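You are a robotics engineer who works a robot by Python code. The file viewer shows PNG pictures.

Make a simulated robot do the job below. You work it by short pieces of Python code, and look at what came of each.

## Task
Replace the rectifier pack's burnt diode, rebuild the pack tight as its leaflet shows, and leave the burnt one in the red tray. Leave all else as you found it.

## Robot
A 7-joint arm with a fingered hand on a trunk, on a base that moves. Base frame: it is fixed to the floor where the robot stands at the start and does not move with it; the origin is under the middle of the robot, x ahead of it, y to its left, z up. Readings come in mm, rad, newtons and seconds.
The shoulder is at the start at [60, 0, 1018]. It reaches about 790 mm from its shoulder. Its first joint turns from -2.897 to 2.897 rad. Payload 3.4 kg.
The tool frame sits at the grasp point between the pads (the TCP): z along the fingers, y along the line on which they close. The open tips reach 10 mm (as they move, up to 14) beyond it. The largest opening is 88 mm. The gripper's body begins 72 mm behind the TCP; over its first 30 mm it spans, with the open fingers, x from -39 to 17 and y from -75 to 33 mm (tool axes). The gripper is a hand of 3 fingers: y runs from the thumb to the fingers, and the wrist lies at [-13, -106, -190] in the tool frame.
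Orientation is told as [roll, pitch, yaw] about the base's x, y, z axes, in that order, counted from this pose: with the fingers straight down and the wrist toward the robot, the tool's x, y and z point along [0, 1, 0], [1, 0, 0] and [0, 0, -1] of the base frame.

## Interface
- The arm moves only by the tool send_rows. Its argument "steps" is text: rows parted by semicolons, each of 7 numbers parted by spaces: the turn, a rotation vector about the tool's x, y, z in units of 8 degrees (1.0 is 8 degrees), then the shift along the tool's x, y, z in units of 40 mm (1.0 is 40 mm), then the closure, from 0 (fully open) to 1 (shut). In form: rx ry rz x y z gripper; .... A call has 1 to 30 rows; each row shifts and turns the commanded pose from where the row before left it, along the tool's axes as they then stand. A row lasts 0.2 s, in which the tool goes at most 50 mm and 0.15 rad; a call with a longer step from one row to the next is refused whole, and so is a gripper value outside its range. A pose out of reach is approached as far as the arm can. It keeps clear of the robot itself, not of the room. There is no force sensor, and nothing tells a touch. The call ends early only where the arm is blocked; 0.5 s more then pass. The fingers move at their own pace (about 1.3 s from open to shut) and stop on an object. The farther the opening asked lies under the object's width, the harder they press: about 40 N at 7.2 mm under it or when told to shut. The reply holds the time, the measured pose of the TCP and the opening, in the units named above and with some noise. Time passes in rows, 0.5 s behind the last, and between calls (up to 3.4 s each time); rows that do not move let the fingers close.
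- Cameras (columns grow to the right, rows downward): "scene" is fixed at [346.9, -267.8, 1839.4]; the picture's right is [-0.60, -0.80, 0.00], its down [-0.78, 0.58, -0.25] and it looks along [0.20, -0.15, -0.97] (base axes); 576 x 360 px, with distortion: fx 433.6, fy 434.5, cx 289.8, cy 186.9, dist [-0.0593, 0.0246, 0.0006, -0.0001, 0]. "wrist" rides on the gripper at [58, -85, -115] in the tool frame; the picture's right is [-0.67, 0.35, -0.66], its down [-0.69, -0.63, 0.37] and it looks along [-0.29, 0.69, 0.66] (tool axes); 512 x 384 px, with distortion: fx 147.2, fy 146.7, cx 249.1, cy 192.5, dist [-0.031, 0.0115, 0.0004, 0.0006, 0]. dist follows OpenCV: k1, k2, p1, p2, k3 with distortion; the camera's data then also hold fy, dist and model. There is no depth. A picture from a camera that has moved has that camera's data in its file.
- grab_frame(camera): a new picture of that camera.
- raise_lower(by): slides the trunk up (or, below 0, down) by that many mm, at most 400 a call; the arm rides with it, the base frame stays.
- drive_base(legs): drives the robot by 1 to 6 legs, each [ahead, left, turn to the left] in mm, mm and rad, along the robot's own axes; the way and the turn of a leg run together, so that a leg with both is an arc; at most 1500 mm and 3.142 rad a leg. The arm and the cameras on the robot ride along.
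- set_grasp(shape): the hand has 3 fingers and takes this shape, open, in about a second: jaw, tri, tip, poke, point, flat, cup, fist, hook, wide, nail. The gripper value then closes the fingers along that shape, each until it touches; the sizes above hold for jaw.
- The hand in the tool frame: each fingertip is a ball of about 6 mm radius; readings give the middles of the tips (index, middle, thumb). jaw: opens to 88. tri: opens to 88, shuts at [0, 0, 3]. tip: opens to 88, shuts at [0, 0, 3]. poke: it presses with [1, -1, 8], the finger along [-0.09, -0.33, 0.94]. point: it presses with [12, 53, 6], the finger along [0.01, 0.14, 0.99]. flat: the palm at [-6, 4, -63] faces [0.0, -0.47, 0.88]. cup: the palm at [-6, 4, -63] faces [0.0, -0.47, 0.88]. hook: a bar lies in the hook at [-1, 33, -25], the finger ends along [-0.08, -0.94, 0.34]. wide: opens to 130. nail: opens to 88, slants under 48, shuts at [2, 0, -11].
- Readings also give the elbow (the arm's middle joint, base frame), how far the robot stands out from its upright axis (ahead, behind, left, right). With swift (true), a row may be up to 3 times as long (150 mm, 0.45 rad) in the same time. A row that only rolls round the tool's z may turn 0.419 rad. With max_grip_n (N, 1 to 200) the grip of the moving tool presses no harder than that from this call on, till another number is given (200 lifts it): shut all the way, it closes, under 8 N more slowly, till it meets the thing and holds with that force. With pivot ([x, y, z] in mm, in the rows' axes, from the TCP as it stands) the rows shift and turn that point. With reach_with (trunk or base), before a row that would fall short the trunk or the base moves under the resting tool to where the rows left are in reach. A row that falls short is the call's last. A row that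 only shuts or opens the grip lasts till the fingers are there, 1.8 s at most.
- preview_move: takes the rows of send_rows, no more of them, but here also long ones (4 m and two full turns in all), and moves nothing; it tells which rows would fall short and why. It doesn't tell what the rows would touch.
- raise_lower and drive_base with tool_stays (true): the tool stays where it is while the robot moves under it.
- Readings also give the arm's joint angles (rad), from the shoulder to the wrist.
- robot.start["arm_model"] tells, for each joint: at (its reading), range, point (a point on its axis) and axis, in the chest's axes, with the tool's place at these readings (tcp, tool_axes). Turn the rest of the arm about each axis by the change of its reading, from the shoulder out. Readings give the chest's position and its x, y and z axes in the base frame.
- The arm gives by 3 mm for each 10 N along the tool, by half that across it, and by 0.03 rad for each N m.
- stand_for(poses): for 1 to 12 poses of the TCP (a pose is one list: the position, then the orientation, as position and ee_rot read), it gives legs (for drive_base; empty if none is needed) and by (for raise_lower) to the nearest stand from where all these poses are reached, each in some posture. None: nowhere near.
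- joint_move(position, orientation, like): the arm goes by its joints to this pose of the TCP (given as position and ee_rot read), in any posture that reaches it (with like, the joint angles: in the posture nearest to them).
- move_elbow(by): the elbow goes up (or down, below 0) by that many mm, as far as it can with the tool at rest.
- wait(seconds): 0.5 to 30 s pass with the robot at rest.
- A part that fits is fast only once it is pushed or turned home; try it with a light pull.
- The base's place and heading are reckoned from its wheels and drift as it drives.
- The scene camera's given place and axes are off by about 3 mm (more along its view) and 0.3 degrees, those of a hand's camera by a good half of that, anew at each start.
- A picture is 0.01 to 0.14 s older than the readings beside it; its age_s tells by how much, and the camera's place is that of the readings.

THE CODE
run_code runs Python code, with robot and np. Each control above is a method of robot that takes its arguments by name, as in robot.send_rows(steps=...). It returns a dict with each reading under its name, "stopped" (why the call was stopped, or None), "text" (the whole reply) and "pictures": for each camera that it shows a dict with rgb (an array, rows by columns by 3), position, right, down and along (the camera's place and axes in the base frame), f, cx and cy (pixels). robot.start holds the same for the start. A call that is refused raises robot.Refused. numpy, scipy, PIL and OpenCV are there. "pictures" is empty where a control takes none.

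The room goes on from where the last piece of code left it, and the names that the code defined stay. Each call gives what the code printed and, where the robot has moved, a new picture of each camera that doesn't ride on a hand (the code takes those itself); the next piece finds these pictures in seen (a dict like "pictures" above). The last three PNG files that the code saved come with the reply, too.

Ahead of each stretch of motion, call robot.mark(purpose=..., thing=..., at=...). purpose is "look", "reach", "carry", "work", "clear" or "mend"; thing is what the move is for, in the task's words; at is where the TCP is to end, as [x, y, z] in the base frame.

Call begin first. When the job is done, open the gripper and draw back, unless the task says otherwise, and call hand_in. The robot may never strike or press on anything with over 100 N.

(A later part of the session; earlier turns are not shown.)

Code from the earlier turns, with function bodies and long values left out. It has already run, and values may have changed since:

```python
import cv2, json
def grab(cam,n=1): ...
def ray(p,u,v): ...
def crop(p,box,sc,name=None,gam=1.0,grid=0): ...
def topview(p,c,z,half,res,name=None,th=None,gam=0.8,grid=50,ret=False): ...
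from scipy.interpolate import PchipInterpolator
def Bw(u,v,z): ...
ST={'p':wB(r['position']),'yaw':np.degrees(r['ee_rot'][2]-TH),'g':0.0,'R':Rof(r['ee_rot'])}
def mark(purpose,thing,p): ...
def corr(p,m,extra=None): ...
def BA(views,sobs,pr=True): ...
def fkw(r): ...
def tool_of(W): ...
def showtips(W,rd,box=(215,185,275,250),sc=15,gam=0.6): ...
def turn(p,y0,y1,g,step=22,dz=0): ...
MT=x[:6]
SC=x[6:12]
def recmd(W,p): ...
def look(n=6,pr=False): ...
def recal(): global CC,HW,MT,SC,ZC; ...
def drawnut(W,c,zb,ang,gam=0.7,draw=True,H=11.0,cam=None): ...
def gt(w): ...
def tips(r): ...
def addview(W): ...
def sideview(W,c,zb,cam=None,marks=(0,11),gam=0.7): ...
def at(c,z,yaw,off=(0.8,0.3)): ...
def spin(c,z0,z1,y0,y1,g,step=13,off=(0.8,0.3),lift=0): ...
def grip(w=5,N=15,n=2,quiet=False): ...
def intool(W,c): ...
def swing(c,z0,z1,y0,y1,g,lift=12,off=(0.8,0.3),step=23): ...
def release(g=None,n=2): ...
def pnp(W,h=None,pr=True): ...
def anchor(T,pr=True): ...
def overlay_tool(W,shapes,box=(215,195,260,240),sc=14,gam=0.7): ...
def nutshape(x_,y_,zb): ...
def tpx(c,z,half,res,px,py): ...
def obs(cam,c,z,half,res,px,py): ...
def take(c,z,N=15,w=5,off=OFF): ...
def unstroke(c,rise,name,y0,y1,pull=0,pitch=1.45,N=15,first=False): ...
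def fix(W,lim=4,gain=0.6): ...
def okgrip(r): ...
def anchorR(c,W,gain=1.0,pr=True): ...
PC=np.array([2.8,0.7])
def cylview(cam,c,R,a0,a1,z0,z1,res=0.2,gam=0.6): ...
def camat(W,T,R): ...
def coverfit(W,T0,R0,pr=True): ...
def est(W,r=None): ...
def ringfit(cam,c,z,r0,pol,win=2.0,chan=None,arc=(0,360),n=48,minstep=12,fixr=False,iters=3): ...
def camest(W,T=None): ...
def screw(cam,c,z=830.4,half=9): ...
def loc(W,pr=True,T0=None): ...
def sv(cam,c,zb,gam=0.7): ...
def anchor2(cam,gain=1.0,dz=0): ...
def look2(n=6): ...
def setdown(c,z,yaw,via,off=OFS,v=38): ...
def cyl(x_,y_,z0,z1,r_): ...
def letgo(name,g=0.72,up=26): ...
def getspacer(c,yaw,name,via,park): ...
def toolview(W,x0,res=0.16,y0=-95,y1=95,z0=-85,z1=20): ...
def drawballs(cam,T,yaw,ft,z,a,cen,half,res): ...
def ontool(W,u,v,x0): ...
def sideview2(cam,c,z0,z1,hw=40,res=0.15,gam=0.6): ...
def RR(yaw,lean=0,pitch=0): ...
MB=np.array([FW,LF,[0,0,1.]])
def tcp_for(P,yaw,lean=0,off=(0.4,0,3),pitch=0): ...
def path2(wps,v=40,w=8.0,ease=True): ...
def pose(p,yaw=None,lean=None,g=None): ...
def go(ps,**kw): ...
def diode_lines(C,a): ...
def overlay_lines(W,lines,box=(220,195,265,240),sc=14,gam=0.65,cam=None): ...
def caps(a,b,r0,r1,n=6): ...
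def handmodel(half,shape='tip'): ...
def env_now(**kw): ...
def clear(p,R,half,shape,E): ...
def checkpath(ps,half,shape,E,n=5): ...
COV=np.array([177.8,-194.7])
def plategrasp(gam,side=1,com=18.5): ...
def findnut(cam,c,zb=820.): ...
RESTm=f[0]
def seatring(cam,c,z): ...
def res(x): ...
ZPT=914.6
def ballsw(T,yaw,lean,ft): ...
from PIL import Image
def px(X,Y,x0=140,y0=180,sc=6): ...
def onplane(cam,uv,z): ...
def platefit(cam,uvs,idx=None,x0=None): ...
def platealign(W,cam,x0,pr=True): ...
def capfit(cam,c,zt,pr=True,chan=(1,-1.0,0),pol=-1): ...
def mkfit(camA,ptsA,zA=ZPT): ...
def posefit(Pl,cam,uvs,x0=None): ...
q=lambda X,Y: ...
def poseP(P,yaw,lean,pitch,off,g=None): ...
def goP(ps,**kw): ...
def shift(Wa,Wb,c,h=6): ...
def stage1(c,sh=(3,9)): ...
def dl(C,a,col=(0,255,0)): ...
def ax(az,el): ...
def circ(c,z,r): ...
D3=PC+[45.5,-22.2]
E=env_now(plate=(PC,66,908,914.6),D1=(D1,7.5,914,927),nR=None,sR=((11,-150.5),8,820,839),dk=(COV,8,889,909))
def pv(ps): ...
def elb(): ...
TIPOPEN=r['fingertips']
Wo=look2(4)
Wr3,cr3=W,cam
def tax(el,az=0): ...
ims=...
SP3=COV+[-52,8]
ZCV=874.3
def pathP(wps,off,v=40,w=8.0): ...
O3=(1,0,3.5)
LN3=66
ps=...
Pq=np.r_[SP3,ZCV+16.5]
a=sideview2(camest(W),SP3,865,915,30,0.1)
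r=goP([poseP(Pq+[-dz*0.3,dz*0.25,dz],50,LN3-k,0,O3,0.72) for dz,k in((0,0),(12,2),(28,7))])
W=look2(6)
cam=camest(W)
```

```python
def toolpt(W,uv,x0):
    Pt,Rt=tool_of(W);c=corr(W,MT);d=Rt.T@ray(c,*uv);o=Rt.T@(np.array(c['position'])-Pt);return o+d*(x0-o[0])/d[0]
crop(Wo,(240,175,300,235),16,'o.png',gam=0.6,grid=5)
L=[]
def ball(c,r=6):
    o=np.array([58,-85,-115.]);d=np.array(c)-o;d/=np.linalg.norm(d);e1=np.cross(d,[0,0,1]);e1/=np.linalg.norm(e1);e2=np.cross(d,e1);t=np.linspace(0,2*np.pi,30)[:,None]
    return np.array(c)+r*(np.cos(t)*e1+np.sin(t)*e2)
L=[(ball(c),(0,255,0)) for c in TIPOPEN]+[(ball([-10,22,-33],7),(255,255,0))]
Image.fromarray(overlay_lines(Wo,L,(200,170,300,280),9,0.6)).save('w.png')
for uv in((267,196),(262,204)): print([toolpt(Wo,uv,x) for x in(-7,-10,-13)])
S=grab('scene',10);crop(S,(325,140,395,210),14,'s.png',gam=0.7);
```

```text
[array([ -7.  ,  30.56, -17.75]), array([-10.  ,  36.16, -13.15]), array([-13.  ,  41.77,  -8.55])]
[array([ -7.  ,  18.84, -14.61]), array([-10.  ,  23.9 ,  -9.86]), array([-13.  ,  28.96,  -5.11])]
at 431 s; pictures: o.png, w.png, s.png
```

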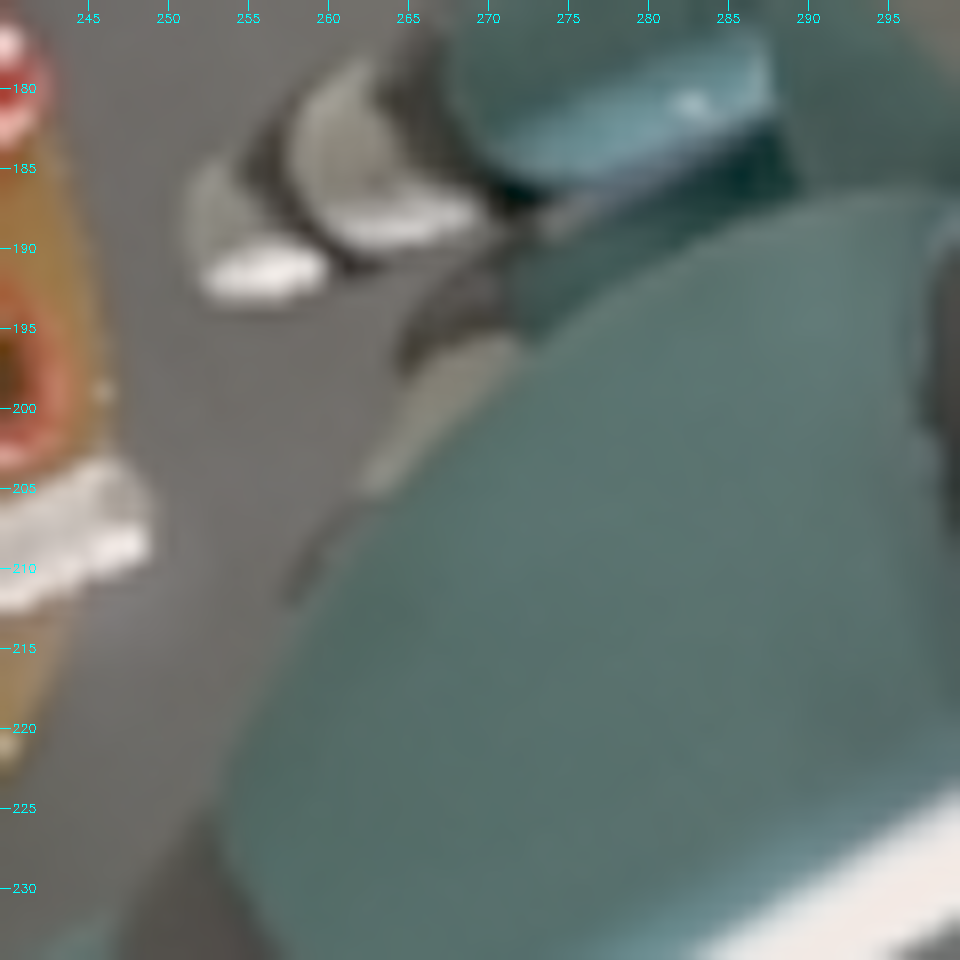

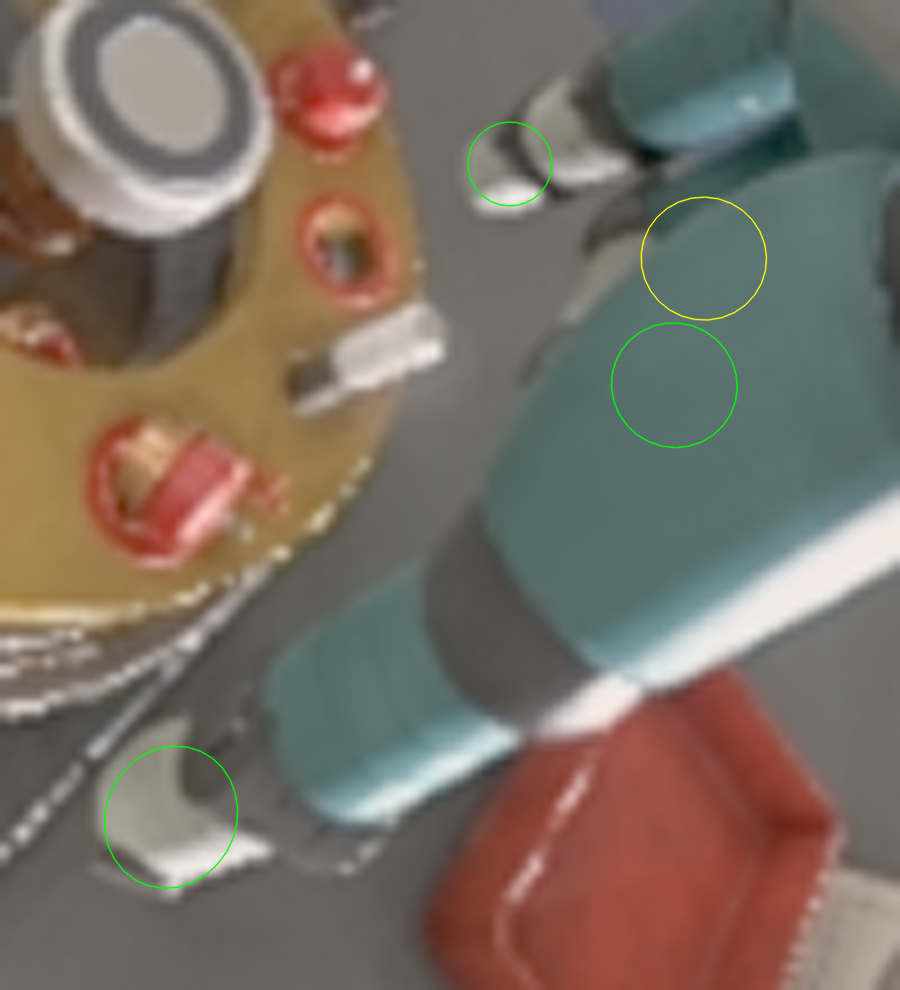

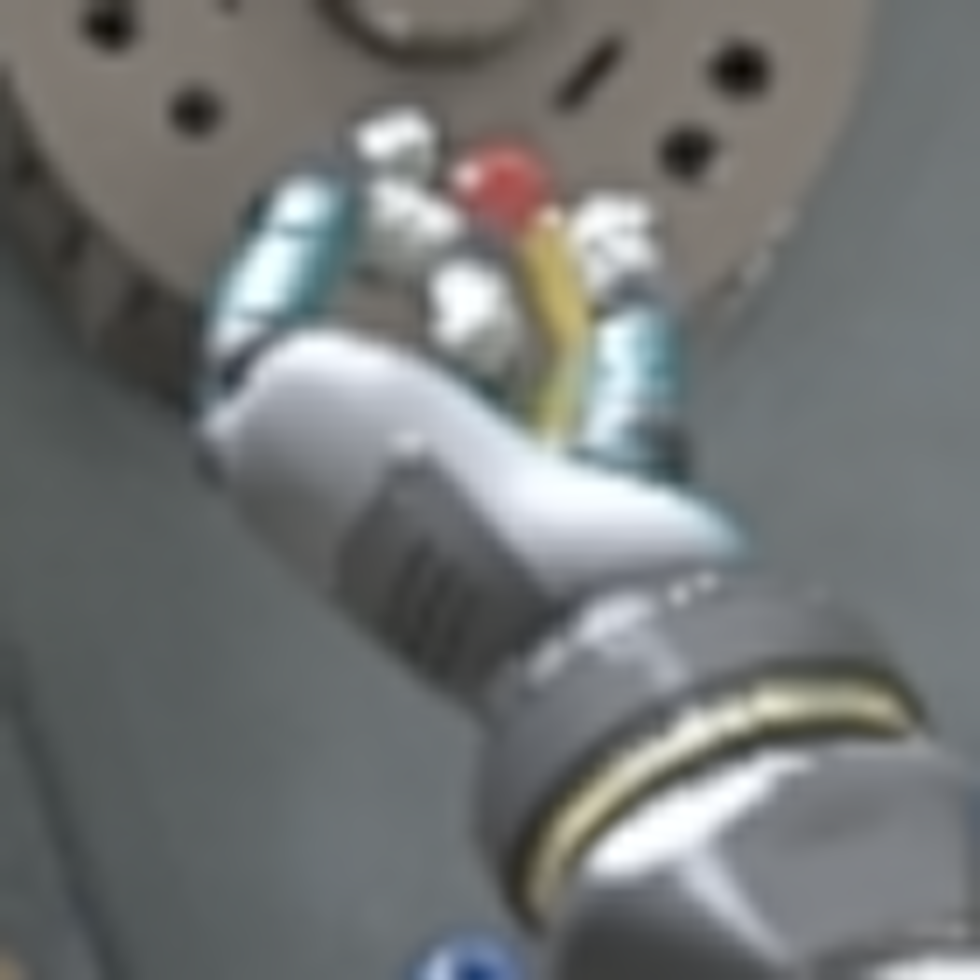

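```python
H2=np.array([39.95,36.57]);H4=np.array([23.07,-44.63]);HM=(H2+H4)/2;YH=78.25;LH=10;OH=(0.3,0,2.6);GH=0.18
ps=pathP([(np.r_[100,-150,965],56,44,0,0.6),(np.r_[HM+[8,-20],978],75,14,0,GH),(np.r_[HM,960],YH,LH,0,GH),(np.r_[HM,ZPT+16],YH,LH,0,GH,15)],OH)
mark('reach','brass plate (by two empty seats)',tcp_for(np.r_[HM,ZPT-3],YH,LH,OH));print(len(ps),pv(ps));checkpath(ps,41,'tip',E)
r=goP(ps);tips(r)
W=look2(8);cam=loc(W);Ws0,cs0=W,cam
Bt=ballsw(cam['true'],YH,LH,r['fingertips']);print(Bt)
for c in(H2,H4,D3): print(c,seatring(cam,c,ZPT))
crop(W,(170,140,320,310),6,'w.png',gam=0.7);
```

```text
11 every row is in reach
  clearance [(('index', 'plate'), 9.8, 10), (('thumb', 'plate'), 10.0, 10), (('index', 'D1'), 13.8, 10), (('middle', 'studB'), 16.5, 10), (('thumb', 'studR'), 17.7, 10)]
t 434.0 TCP [ 31.99  -5.08 931.7 ] cmd [ 31.36  -4.   933.21] yaw 78.3 cmd 78.2 tilt [-0.175, -0.005] w 71.6 q [2.342, -0.935, 1.644, 1.843, 1.541, 1.7, -2.395] trunk [-490.0, 100.0] 
  tips [[-0.7, 42.5, 3.4], [-8.3, -3.6, -39.6], [0.2, -43.1, 1.9]] gap 62.5
  loc [ 31.89  -3.46 932.45] vs cmd [ 0.53  0.54 -0.77] vs est [0.4  1.16 0.  ] [(np.float64(9.62), 48), (np.float64(14.82), 48)]
[[ 41.8   37.89 929.22]
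 [ 32.42  -7.25 972.89]
 [ 23.24 -45.69 930.54]]
[39.95 36.57] (array([41.03, 37.17]), np.float64(10.563728298893333), np.float64(0.19015104447353615), 28)
[ 23.07 -44.63] (array([ 23.17, -44.62]), np.float64(10.596929815483994), np.float64(0.10814606191851617), 29)
[ 48.3 -21.5] None
at 434 s; pictures: scene, w.png
```

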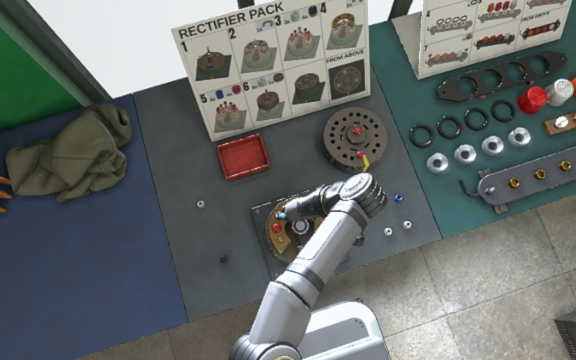

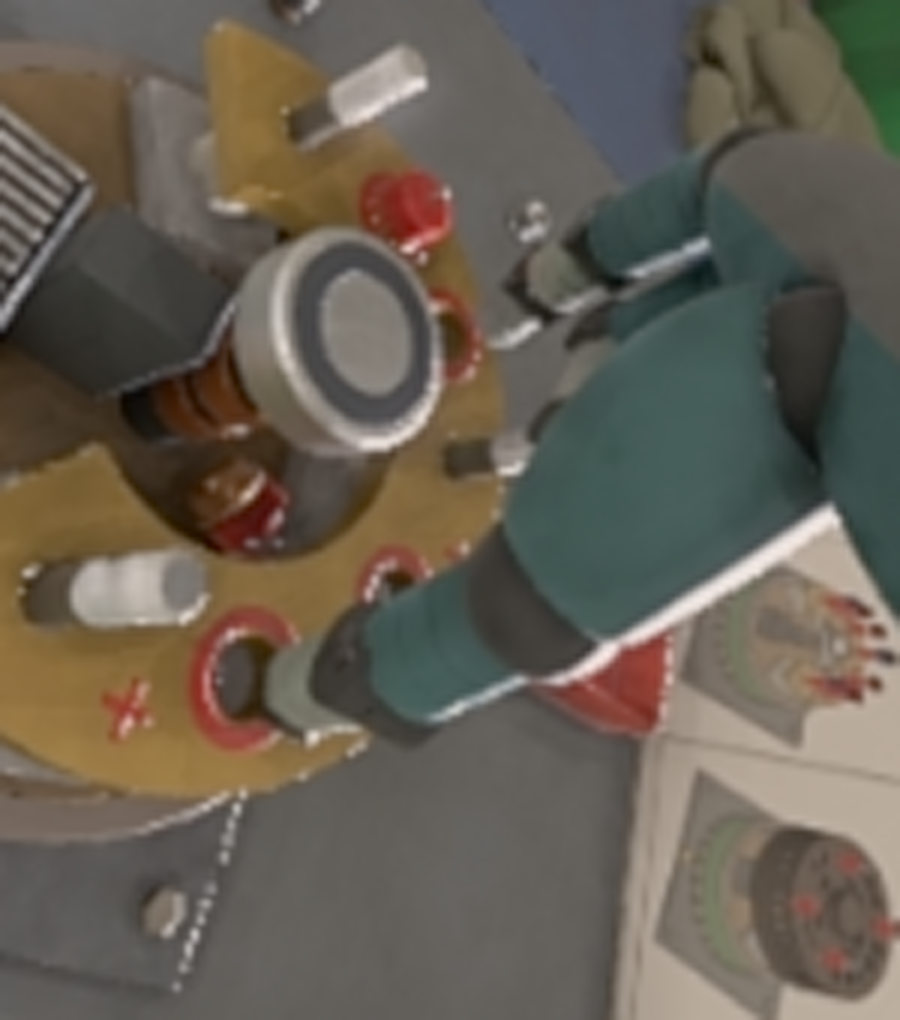

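```python
anchor2(cam,0.9)
H2=np.array([40.4,36.8]);H4=np.array([23.1,-44.6]);HM=(H2+H4)/2;YH=78.0;GH=0.215
r=goP([poseP(np.r_[HM,ZPT+dz],YH,LH,0,OH,GH) for dz in(14,11,7,3.5,1,-1,-2.5)],max_grip_n=10);tips(r)
W=look2(8);cam=loc(W);Ws1,cs1=W,cam
print(ballsw(cam['true'],YH,LH,r['fingertips']))
crop(W,(175,140,305,290),7,'w.png',gam=0.7);
```

```text
t 435.9 TCP [ 32.34  -5.49 914.  ] cmd [ 31.6   -3.87 914.71] yaw 78.3 cmd 78.0 tilt [-0.177, -0.005] w 67.6 q [2.354, -0.953, 1.681, 1.866, 1.562, 1.674, -2.428] trunk [-490.0, 100.0] 
  tips [[-0.2, 38.0, 3.5], [-7.4, -2.7, -43.8], [0.3, -39.8, 2.3]] gap 57.4
  loc [ 31.12  -4.17 915.26] vs cmd [-0.47 -0.3   0.55] vs est [-0.12  0.89  0.  ] [(np.float64(9.62), 48), (np.float64(14.96), 46)]
[[ 39.81  32.83 911.85]
 [ 30.25  -6.74 959.68]
 [ 22.95 -43.12 912.94]]
at 436 s; pictures: scene, w.png
```

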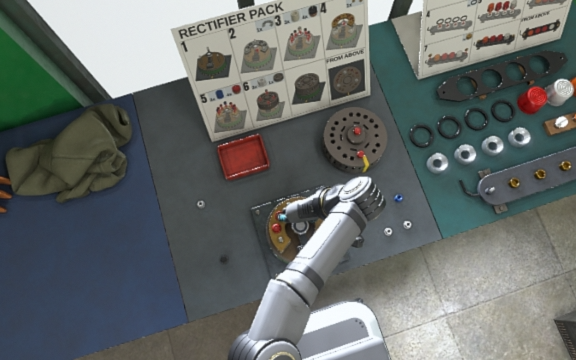

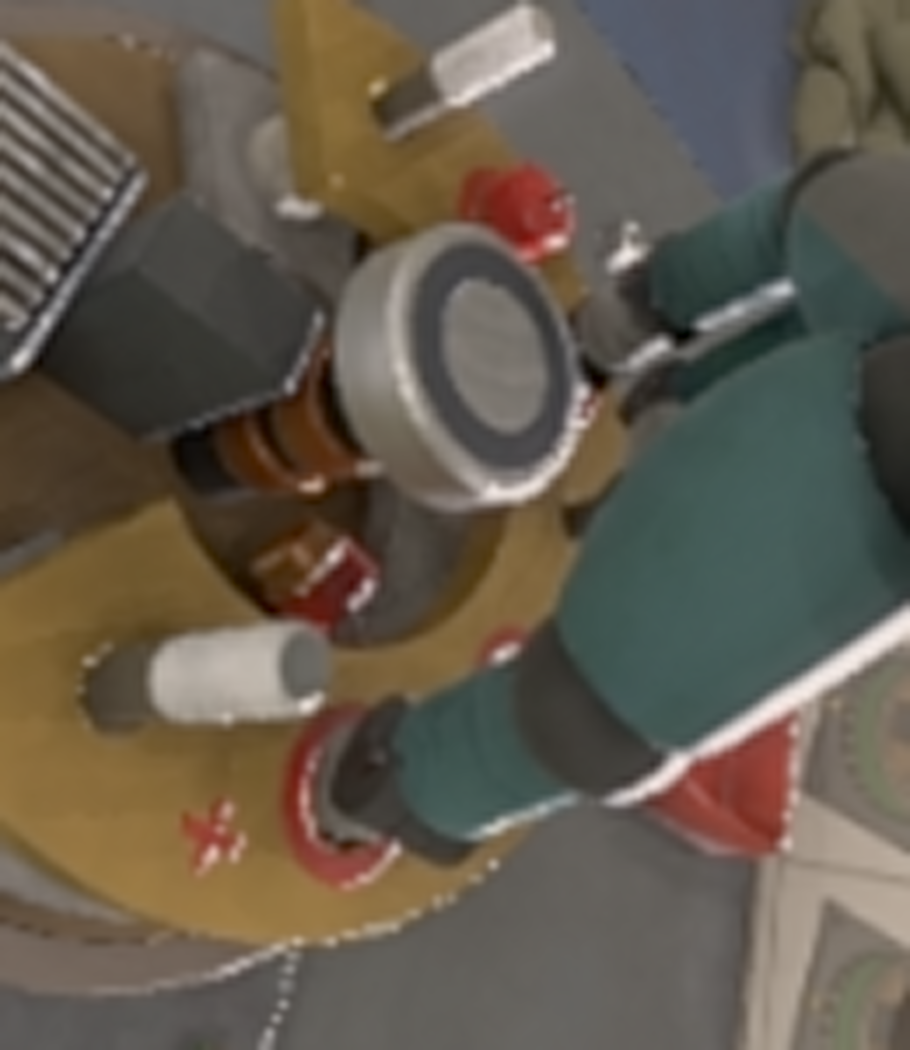

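```python
PH=np.r_[HM,ZPT-2.5]
r=goP([poseP(PH-[0,0,1],YH,LH,0,OH,0.27)]*2,max_grip_n=12);tips(r)
W=look2(6);cam=loc(W);Ws2,cs2=W,cam
mark('carry','brass plate',tcp_for(PH+[0,0,12],YH,LH,OH))
r=goP([poseP(PH+[0,0,dz],YH,LH,0,OH) for dz in(1,4,8,11,12)]);tips(r)
W=look2(6);cam=loc(W);Ws3,cs3=W,cam
r=robot.wait(seconds=5);LAST=r;tips(r);print(r['width'])
W=look2(6);cam=loc(W);Ws4,cs4=W,cam
Image.fromarray(np.concatenate([crop(w,(160,130,270,290),4.2,gam=0.7,grid=10) for w in(Ws2,Ws3,Ws4)],1)).save('w.png')
```

```text
t 436.9 TCP [ 31.92  -4.58 914.3 ] cmd [ 31.6   -3.87 913.71] yaw 78.2 cmd 78.0 tilt [-0.176, -0.003] w 65.6 q [2.353, -0.953, 1.681, 1.868, 1.562, 1.674, -2.429] trunk [-490.0, 100.0] 
  tips [[0.2, 37.6, 4.2], [-8.3, -2.0, -47.4], [-0.3, -39.3, 3.0]] gap 57.1
  loc [ 30.68  -4.11 914.68] vs cmd [-0.91 -0.24  0.96] vs est [-0.71  0.63  0.  ] [(np.float64(9.62), 48), (np.float64(15.1), 46)]
t 438.1 TCP [ 31.94  -6.47 925.1 ] cmd [ 31.6   -3.87 926.71] yaw 78.3 cmd 78.0 tilt [-0.175, -0.003] w 67.2 q [2.347, -0.935, 1.662, 1.854, 1.545, 1.684, -2.409] trunk [-490.0, 100.0] 
  tips [[0.2, 37.6, 4.2], [-7.7, -2.4, -49.4], [1.4, -39.1, 2.5]] gap 56.7
  loc [ 30.66  -4.32 925.77] vs cmd [-0.94 -0.45 -0.94] vs est [-0.79  1.65  0.  ] [(np.float64(9.67), 48), (np.float64(14.98), 47)]
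  tips [[0.2, 37.6, 4.2], [-7.7, -2.4, -49.4], [1.4, -39.1, 2.5]] gap 56.7
67.2
  loc [ 31.05  -4.13 925.88] vs cmd [-0.55 -0.26 -0.83] vs est [-0.63  1.8   0.  ] [(np.float64(9.67), 48), (np.float64(15.08), 47)]
at 443 s; pictures: scene, w.png
```

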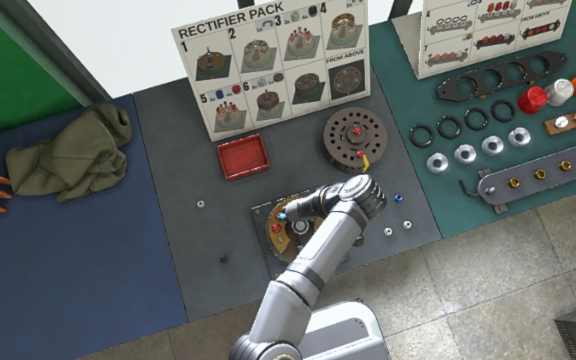

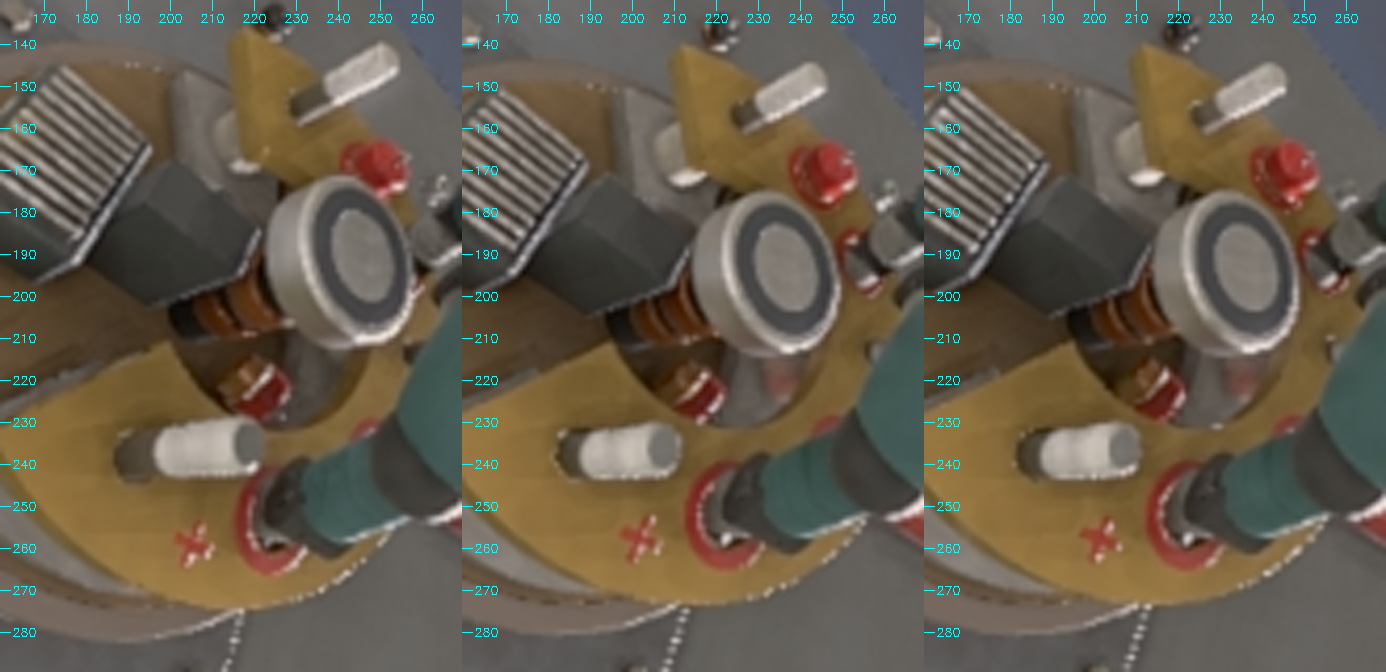

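```python
def track(Wa,Wb,c,h=5,rng=7,d0=(0,0)):
    f=lambda W:cv2.GaussianBlur(W['rgb'].astype(np.float32),(0,0),0.6)
    A=f(Wa);B=f(Wb);xs,ys=np.meshgrid(np.arange(-h,h+1.),np.arange(-h,h+1.))
    g=lambda I,d:cv2.remap(I,(xs+c[0]+d[0]).astype(np.float32),(ys+c[1]+d[1]).astype(np.float32),cv2.INTER_CUBIC)
    def nrm(a):
        s=a.sum(-1)+15;return np.stack([np.clip(((a[...,0]+a[...,1])/2-a[...,2])/s,0.05,0.17)*4,np.clip((a[...,0]-a[...,1])/s,0.12,0.4)*2],-1)
    T=nrm(g(A,(0,0)));best=None
    for rg,st in((rng,1),(1,0.25),(0.25,0.05)):
        b0=d0 if best is None else best[1]
        for dx in np.arange(-rg,rg+.01,st):
            for dy in np.arange(-rg,rg+.01,st):
                d=(b0[0]+dx,b0[1]+dy);e=((nrm(g(B,d))-T)**2).mean()
                if best is None or e<best[0]: best=(e,d)
    return np.array(c)+best[1]
Image.fromarray(np.concatenate([crop(w,(140,130,270,290),5.3,gam=0.7,grid=10) for w in(Ws2,Ws4)],1)).save('w.png')
F2=[(217.5,135.5),(199,210.5),(205.5,258.5),(157,228)]
print([track(Ws2,Ws4,c,4) for c in F2])
```

```text
[array([211.2 , 140.45]), array([192.3, 211.1]), array([201.9 , 257.55]), array([150.75, 229.45])]
at 443 s; pictures: w.png
```

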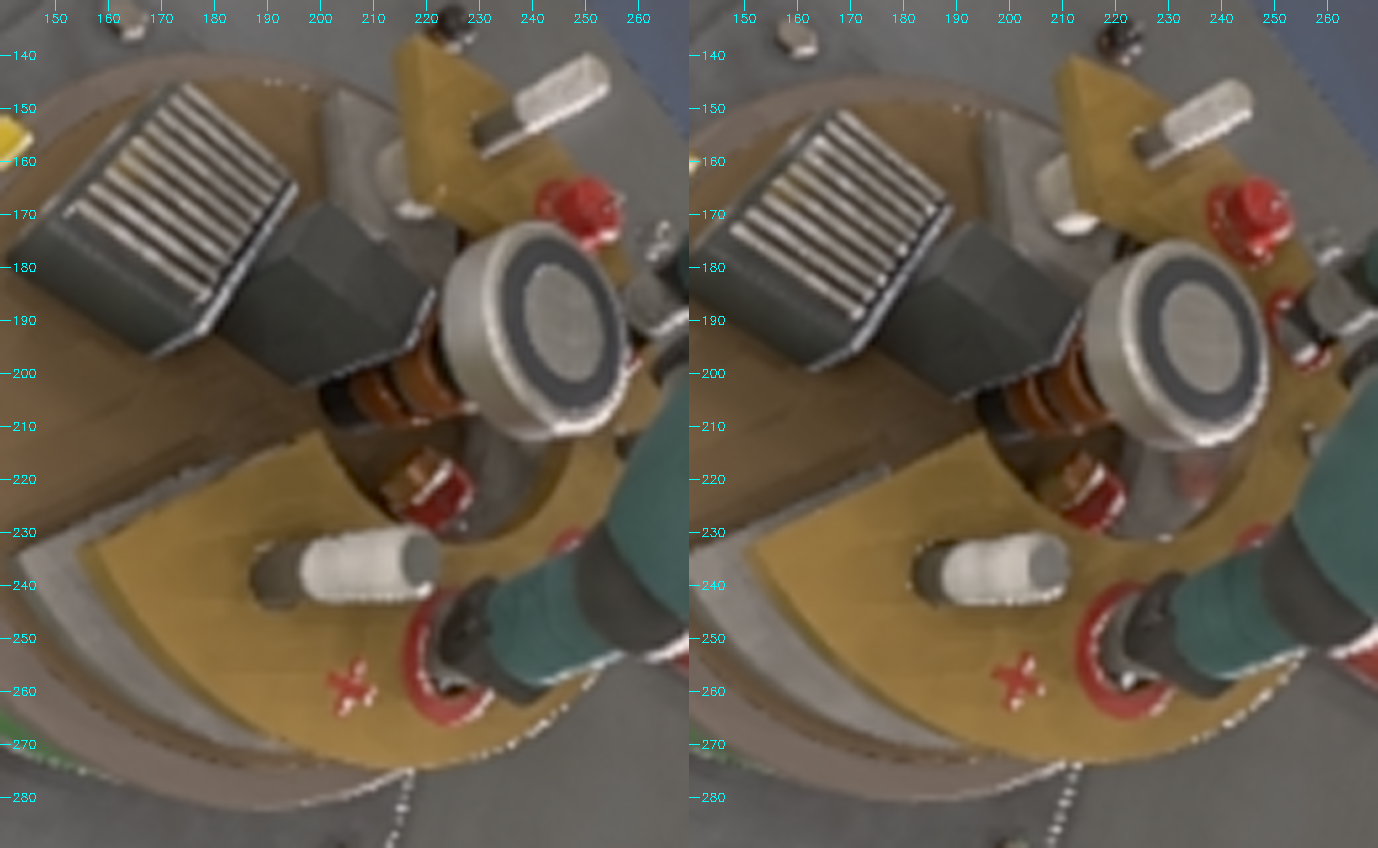

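```python
q=lambda X,Y:px(X-689*(X>689),Y,140,130,5.3)
A2=[q(*a) for a in[(418,38),(318,432),(351,686),(97,548),(447,655)]]
A4=[q(*a) for a in[(1075,53),(979,433),(1018,680),(757,549),(1126,650)]]
Pl2=mkfit(cs2,A2);print(Pl2)
x=posefit(Pl2,cs4,np.array(A4))
```

```text
[[-37.1   54.8    0.  ]
 [-17.55 -26.82   0.  ]
 [  4.48 -56.29   0.  ]
 [-35.72 -54.51   0.  ]
 [ 19.47 -46.27   0.  ]]
plate [  1.99   1.18 921.35] rot [ 0.07 -7.18  0.14] res 0.25
   NR [-0.58  0.45  4.95]
   NB [-1.22  0.59 12.91]
   NL [-0.82  0.44  4.93]
   D1 [-1.04  0.51  8.46]
at 443 s; pictures: none, as the robot has not moved
```

```python
ps=[poseP(PH+[0,0,dz],YH,ln,0,OH) for dz,ln in((14,8),(16,3),(17,-2),(17,-7),(17,-10))]
print(pv(ps))
r=goP(ps);tips(r)
W=look2(6);cam=loc(W);Ws5,cs5=W,cam
crop(W,(140,130,280,300),6,'w.png',gam=0.7,grid=10);
```

```text
every row is in reach
t 444.5 TCP [ 32.5   -5.01 930.7 ] cmd [ 32.48  -4.06 931.61] yaw 77.8 cmd 78.0 tilt [0.173, 0.001] w 66.8 q [2.601, -0.948, 1.869, 1.513, 1.375, 1.848, -2.08] trunk [-490.0, 100.0] 
  tips [[0.2, 37.6, 4.2], [-7.7, -2.4, -49.4], [0.5, -39.1, 2.2]] gap 56.7
  loc [ 31.95  -4.19 931.14] vs cmd [-0.53 -0.13 -0.46] vs est [-0.21  0.78  0.  ] [(np.float64(9.72), 48), (np.float64(14.97), 48)]
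at 445 s; pictures: scene, w.png
```

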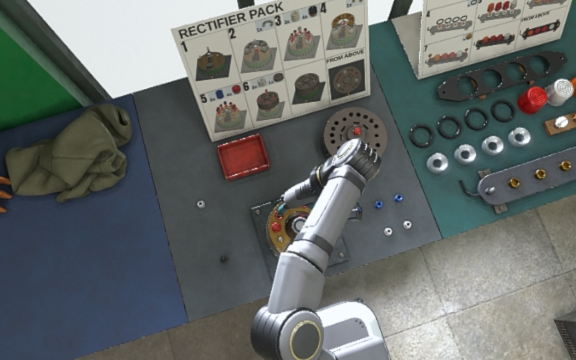

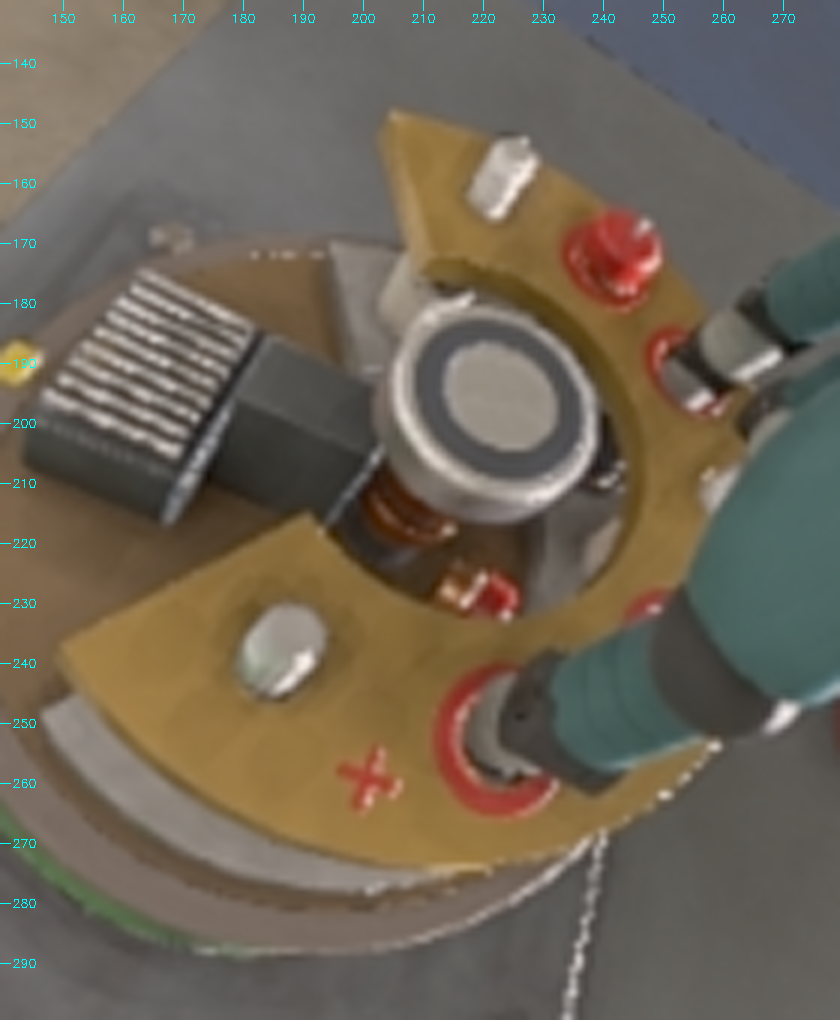

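```python
A5=[px(*a,140,130,6) for a in[(394,109),(309,513),(367,778),(62,647),(499,738)]]
x5=posefit(Pl2,cs5,np.array(A5))
r=robot.wait(seconds=6);LAST=r;tips(r);print(r['width'])
W=look2(6);cam=loc(W);Ws6,cs6=W,cam
A6=[track(Ws5,Ws6,c,5,3) for c in A5];print(np.array(A6)-A5)
x6=posefit(Pl2,cs6,np.array(A6))
crop(W,(140,130,280,300),6,'w.png',gam=0.7,grid=10);
```

```text
plate [  2.21   0.82 931.8 ] rot [1.43 0.76 0.24] res 0.34
   NR [-0.39  0.07 16.19]
   NB [-0.63  0.33 16.8 ]
   NL [-0.78  0.04 18.59]
   D1 [-0.79  0.16 18.26]
  tips [[0.2, 37.6, 4.2], [-7.7, -2.4, -49.4], [0.1, -39.2, 3.0]] gap 56.8
66.8
  loc [ 31.93  -4.56 931.43] vs cmd [-0.55 -0.51 -0.18] vs est [-0.2  0.7  0. ] [(np.float64(9.74), 48), (np.float64(14.85), 48)]
[[ 1.   -1.4 ]
 [ 0.35 -1.2 ]
 [-0.65 -1.35]
 [-0.3  -2.7 ]
 [-0.85 -0.8 ]]
plate [  1.88   1.07 932.23] rot [ 1.07  3.49 -0.26] res 0.40
   NR [-1.14  0.43 17.6 ]
   NB [-0.96  0.17 14.82]
   NL [-0.64  0.42 19.42]
   D1 [-0.69  0.31 17.74]
at 451 s; pictures: scene, w.png
```

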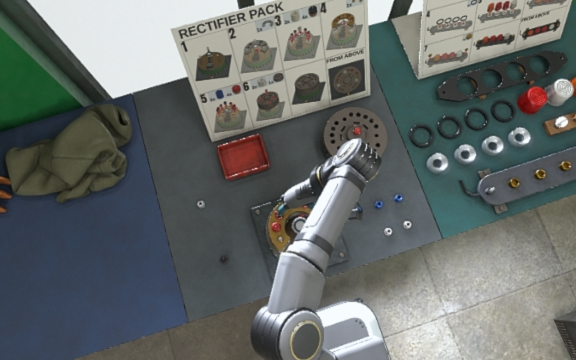

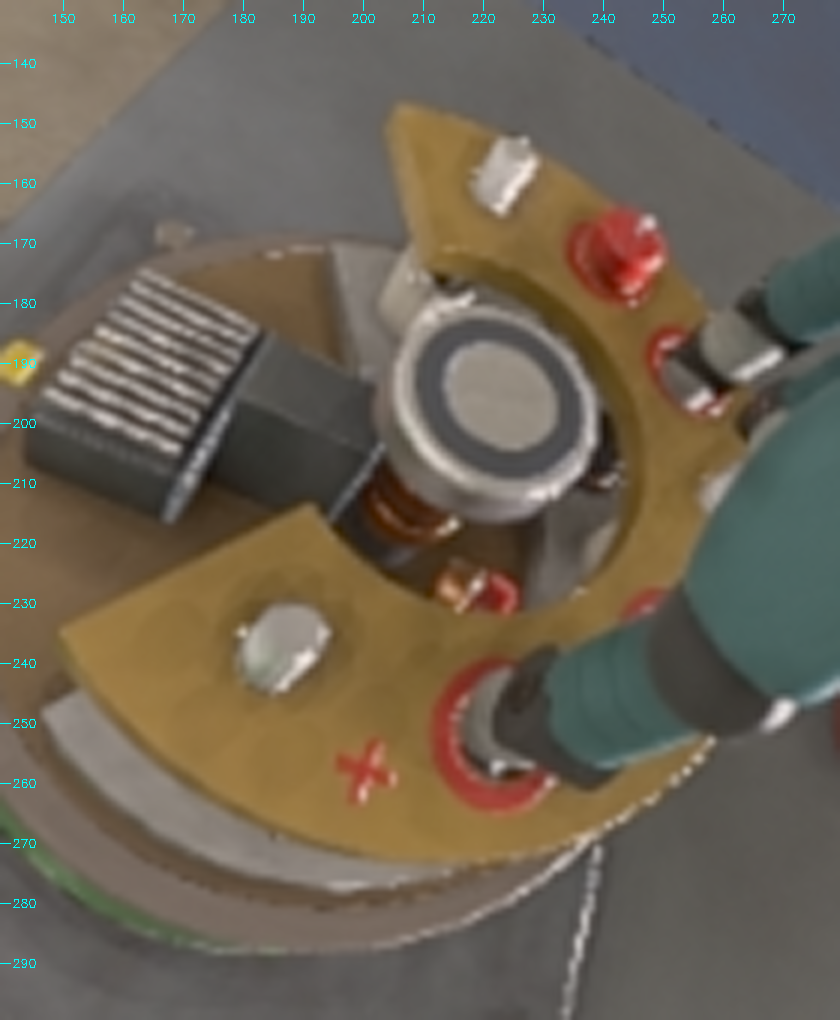

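```python
LP=-7.5
ps=[poseP(PH+[0.3,0,dz],YH,ln,0,OH) for dz,ln in((19,-9),(23,-8),(29,LP),(35,LP),(41,LP),(47,LP),(53,LP),(57,LP))]
mark('carry','brass plate',ps[-1][0]);print(pv(ps))
r=goP(ps);tips(r)
W=look2(6);cam=loc(W);Ws7,cs7=W,cam
A7=[track(Ws6,Ws7,c,4,5) for c in A6];print(np.array(A7)-A6)
x7=posefit(Pl2,cs7,np.array(A7),x6+[0,0,40,0,0,0])
crop(W,(130,130,290,320),5.5,'w.png',gam=0.7,grid=10);
```

```text
every row is in reach
t 452.5 TCP [ 32.88  -5.51 971.4 ] cmd [ 32.67  -4.03 971.64] yaw 78.3 cmd 78.0 tilt [0.133, -0.003] w 66.8 q [2.59, -0.834, 1.868, 1.489, 1.302, 1.845, -2.04] trunk [-490.0, 100.0] 
  tips [[0.2, 37.6, 4.2], [-7.7, -2.4, -49.4], [0.1, -39.2, 3.0]] gap 56.8
  loc [ 32.38  -3.73 971.81] vs cmd [-0.29  0.3   0.17] vs est [0.04 1.47 0.  ] [(np.float64(9.77), 48), (np.float64(14.74), 47)]
[[-0.5   0.75]
 [-0.75  1.6 ]
 [ 0.    0.15]
 [ 0.55 -4.1 ]
 [ 0.3   0.2 ]]
plate [  2.03   1.02 970.2 ] rot [-3.76  6.57 -0.35] res 1.32
   NR [-0.8   0.56 60.34]
   NB [-1.07 -0.19 49.33]
   NL [-0.56  0.37 54.16]
   D1 [-0.74  0.08 50.84]
at 452 s; pictures: scene, w.png
```

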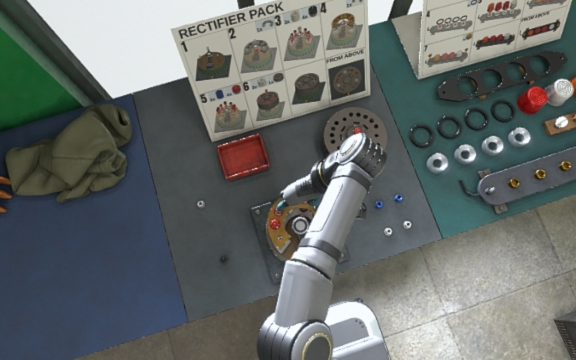

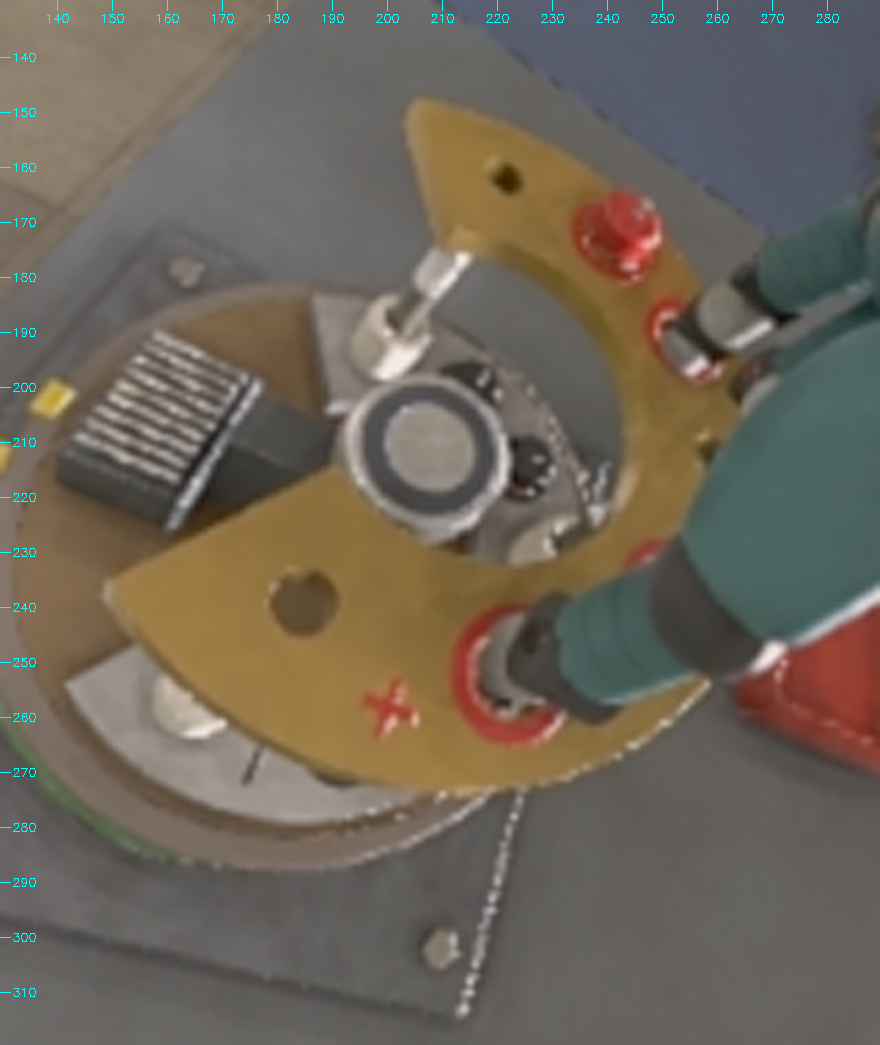

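```python
A7=[px(*a,130,130,5.5) for a in[(420,99),(336,464),(391,709),(110,585),(513,674)]]
x7=posefit(Pl2,cs7,np.array(A7),x6+[0,0,40,0,0,0])
PKC=RESTm-[51,-3];PKH=PKC+(HM-PC)
ps=pathP([(np.r_[HM+[25,70],972],YH,LP,0,None),(np.r_[PKH-[12,22],935],YH,-5,0,None),(np.r_[PKH,875],YH,-2,0,None),(np.r_[PKH,843],YH,-1,0,None,14)],OH,v=32)
print(len(ps),pv(ps))
for q_ in ps: print(np.round(q_[0]),end=' ')
checkpath(ps,39,'tip',env_now(nR=None,nut=(RESTm,9,820,832),spare=((-2,187),8,820,840)))
```

```text
plate [  2.43   1.2  972.24] rot [ 0.78 -2.39  0.17] res 0.32
   NR [-0.2   0.47 56.41]
   NB [-0.44  0.63 59.83]
   NL [-0.51  0.46 57.67]
   D1 [-0.54  0.53 58.86]
12 every row is in reach
[ 38.  11. 973.] [ 48.  40. 974.] [ 59.  70. 974.] [ 71.  99. 971.] [ 83. 127. 965.] [ 95. 154. 954.] [106. 178. 939.] [114. 193. 913.] [119. 201. 883.] [119. 202. 866.] [119. 202. 852.] [119. 202. 846.]   clearance [(('index', 'table'), 16.8, 11), (('thumb', 'table'), 17.0, 11), (('thumb', 'studB'), 22.3, 1), (('index', 'nut'), 26.1, 11), (('thumb', 'bearing'), 30.9, 0)]
at 452 s; pictures: scene
```

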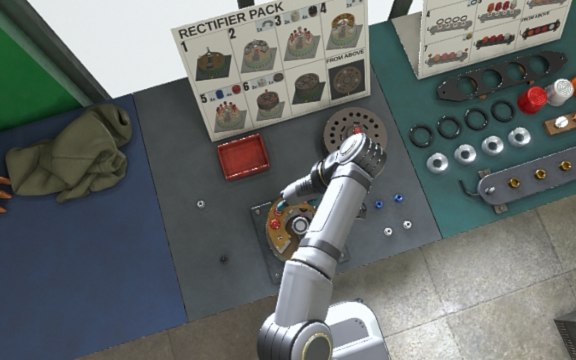

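```python
ps=pathP([(np.r_[HM+[25,70],972],YH,LP,0,None),(np.r_[PKH-[12,22],935],YH,-5,0,None),(np.r_[PKH,875],YH,-3,0,None),(np.r_[PKH,843],YH,-2.5,0,None,14)],OH,v=32)
mark('carry','brass plate',tcp_for(np.r_[PKH,833],YH,-2,OH))
r=goP(ps);tips(r)
W=look2(6);cam=camest(W);Ws8,cs8=W,cam;print(W['est']-W['cmd'])
crop(W,(130,120,290,310),5.5,'w.png',gam=0.7,grid=10)
S=grab('scene',8);topview(corr(S,SC),Bw(*PC,0),895,80,0.16,'t.png',grid=20);
```

```text
t 455.3 TCP [119.58 201.25 845.1 ] cmd [118.96 201.69 845.58] yaw 78.2 cmd 78.0 tilt [0.047, 0.001] w 66.8 q [2.41, -1.154, 2.107, 1.201, 1.618, 1.401, -1.756] trunk [-490.0, 100.0] 
  tips [[0.2, 37.6, 4.2], [-7.7, -2.4, -49.4], [0.1, -39.2, 3.0]] gap 56.8
[ 0.07 -0.28  0.48]
at 455 s; pictures: scene, w.png, t.png
```

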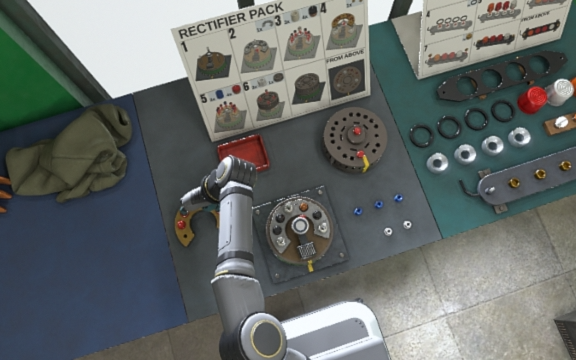

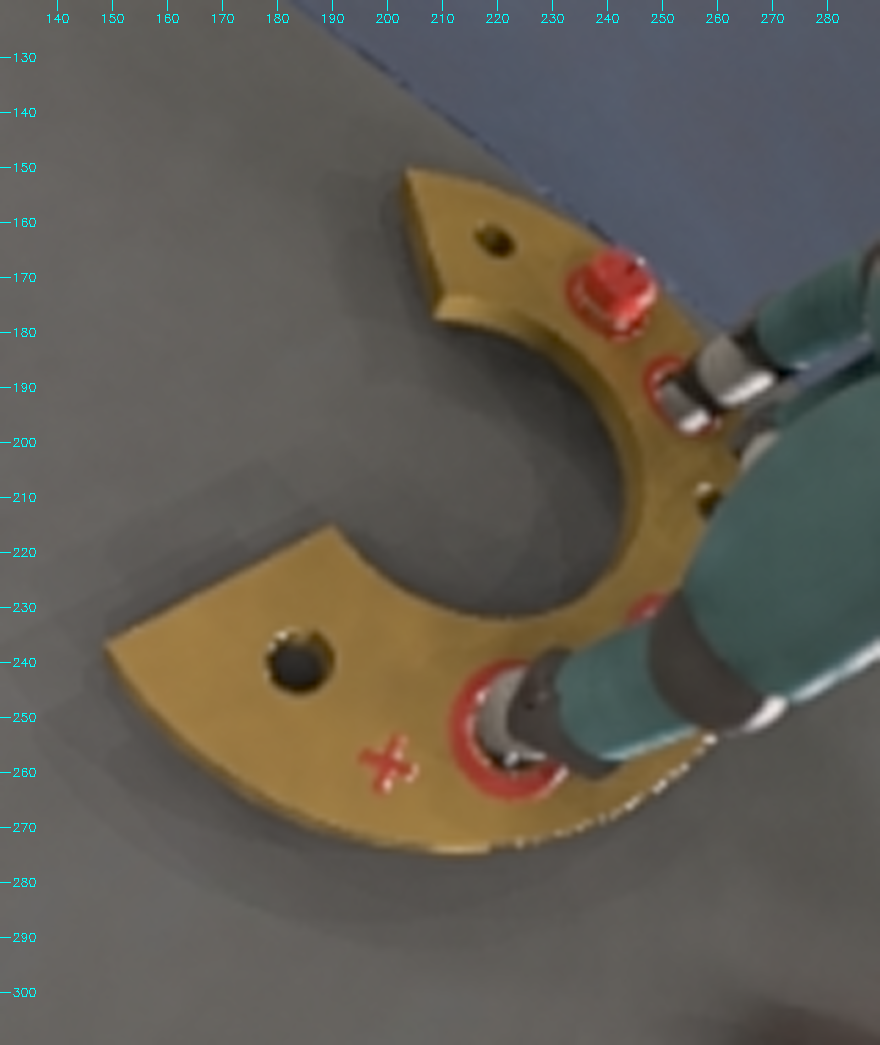

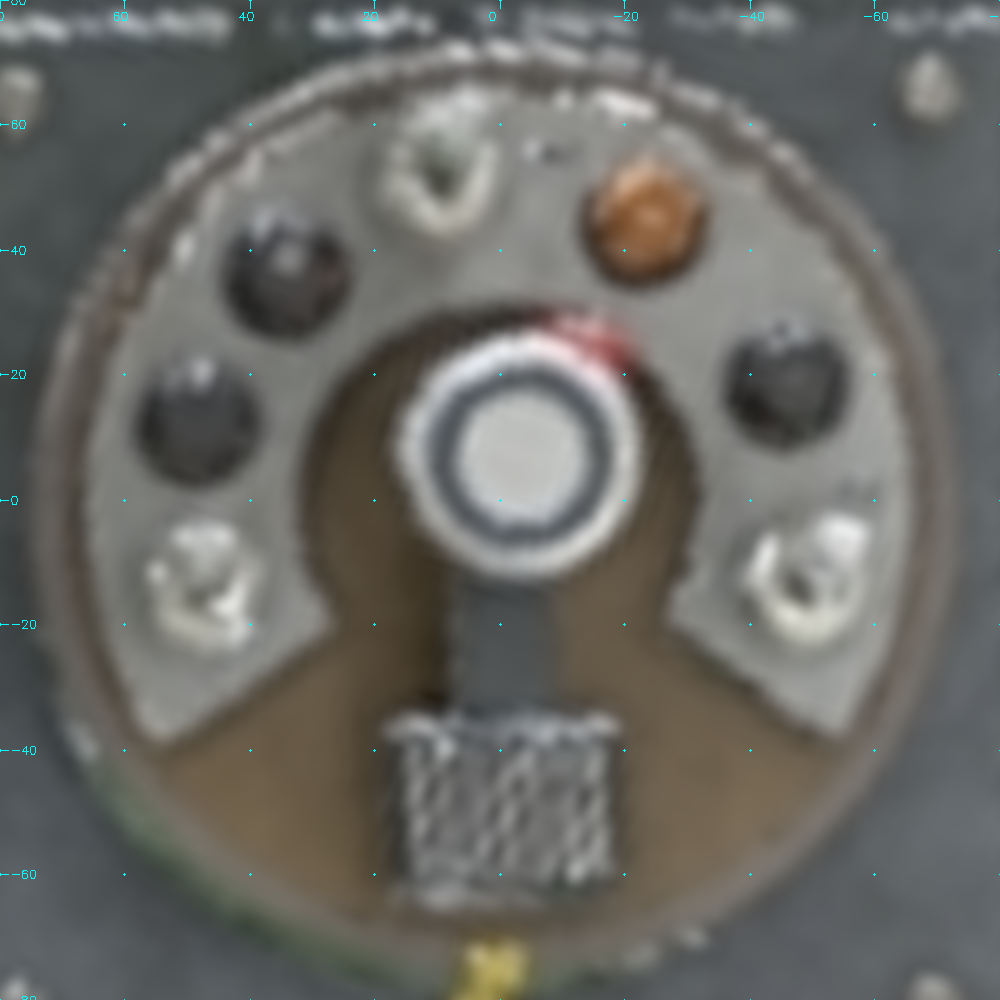

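```python
r=goP([poseP(np.r_[PKH,z],YH,ln,0,OH) for z,ln in((839,-2),(835.5,-1),(833,0.5),(832,2))]);tips(r)
W=look2(6);Ws9,cs9=W,camest(W);print(W['est']-W['cmd'])
mark('clear','brass plate',np.r_[PKH,880])
r=goP([poseP(np.r_[PKH,832],YH,4,0,OH,0.185)]*2,quiet=True);tips(r)
r=goP([poseP(np.r_[PKH-[0.12*dz,0],832+dz],YH,6,0,OH,0.185) for dz in(2,6,11,16)]);tips(r)
W=look2(6);cam=camest(W);Ws10,cs10=W,cam
Image.fromarray(np.concatenate([crop(w,(140,130,280,290),4.5,gam=0.7,grid=10) for w in(Ws9,Ws10)],1)).save('w.png')
```

```text
t 456.6 TCP [118.8  201.08 836.8 ] cmd [118.76 201.73 834.61] yaw 78.2 cmd 78.0 tilt [-0.034, -0.003] w 66.7 q [2.351, -1.133, 2.098, 1.309, 1.651, 1.326, -1.861] trunk [-490.0, 100.0] 
  tips [[0.2, 37.6, 4.2], [-7.7, -2.4, -49.4], [0.1, -39.2, 3.0]] gap 56.8
[-0.27 -0.67  2.36]
  tips [[-0.8, 39.4, 3.6], [-7.7, -2.4, -49.4], [1.3, -40.8, 1.9]] gap 59.3
t 458.4 TCP [116.92 201.92 849.5 ] cmd [116.66 201.77 850.62] yaw 78.2 cmd 78.0 tilt [-0.105, -0.005] w 76.4 q [2.283, -1.08, 2.066, 1.4, 1.66, 1.279, -1.922] trunk [-490.0, 100.0] 
  tips [[-0.3, 39.3, 4.0], [-7.7, -2.4, -49.4], [2.4, -42.0, 3.7]] gap 60.5
at 458 s; pictures: scene, w.png
```

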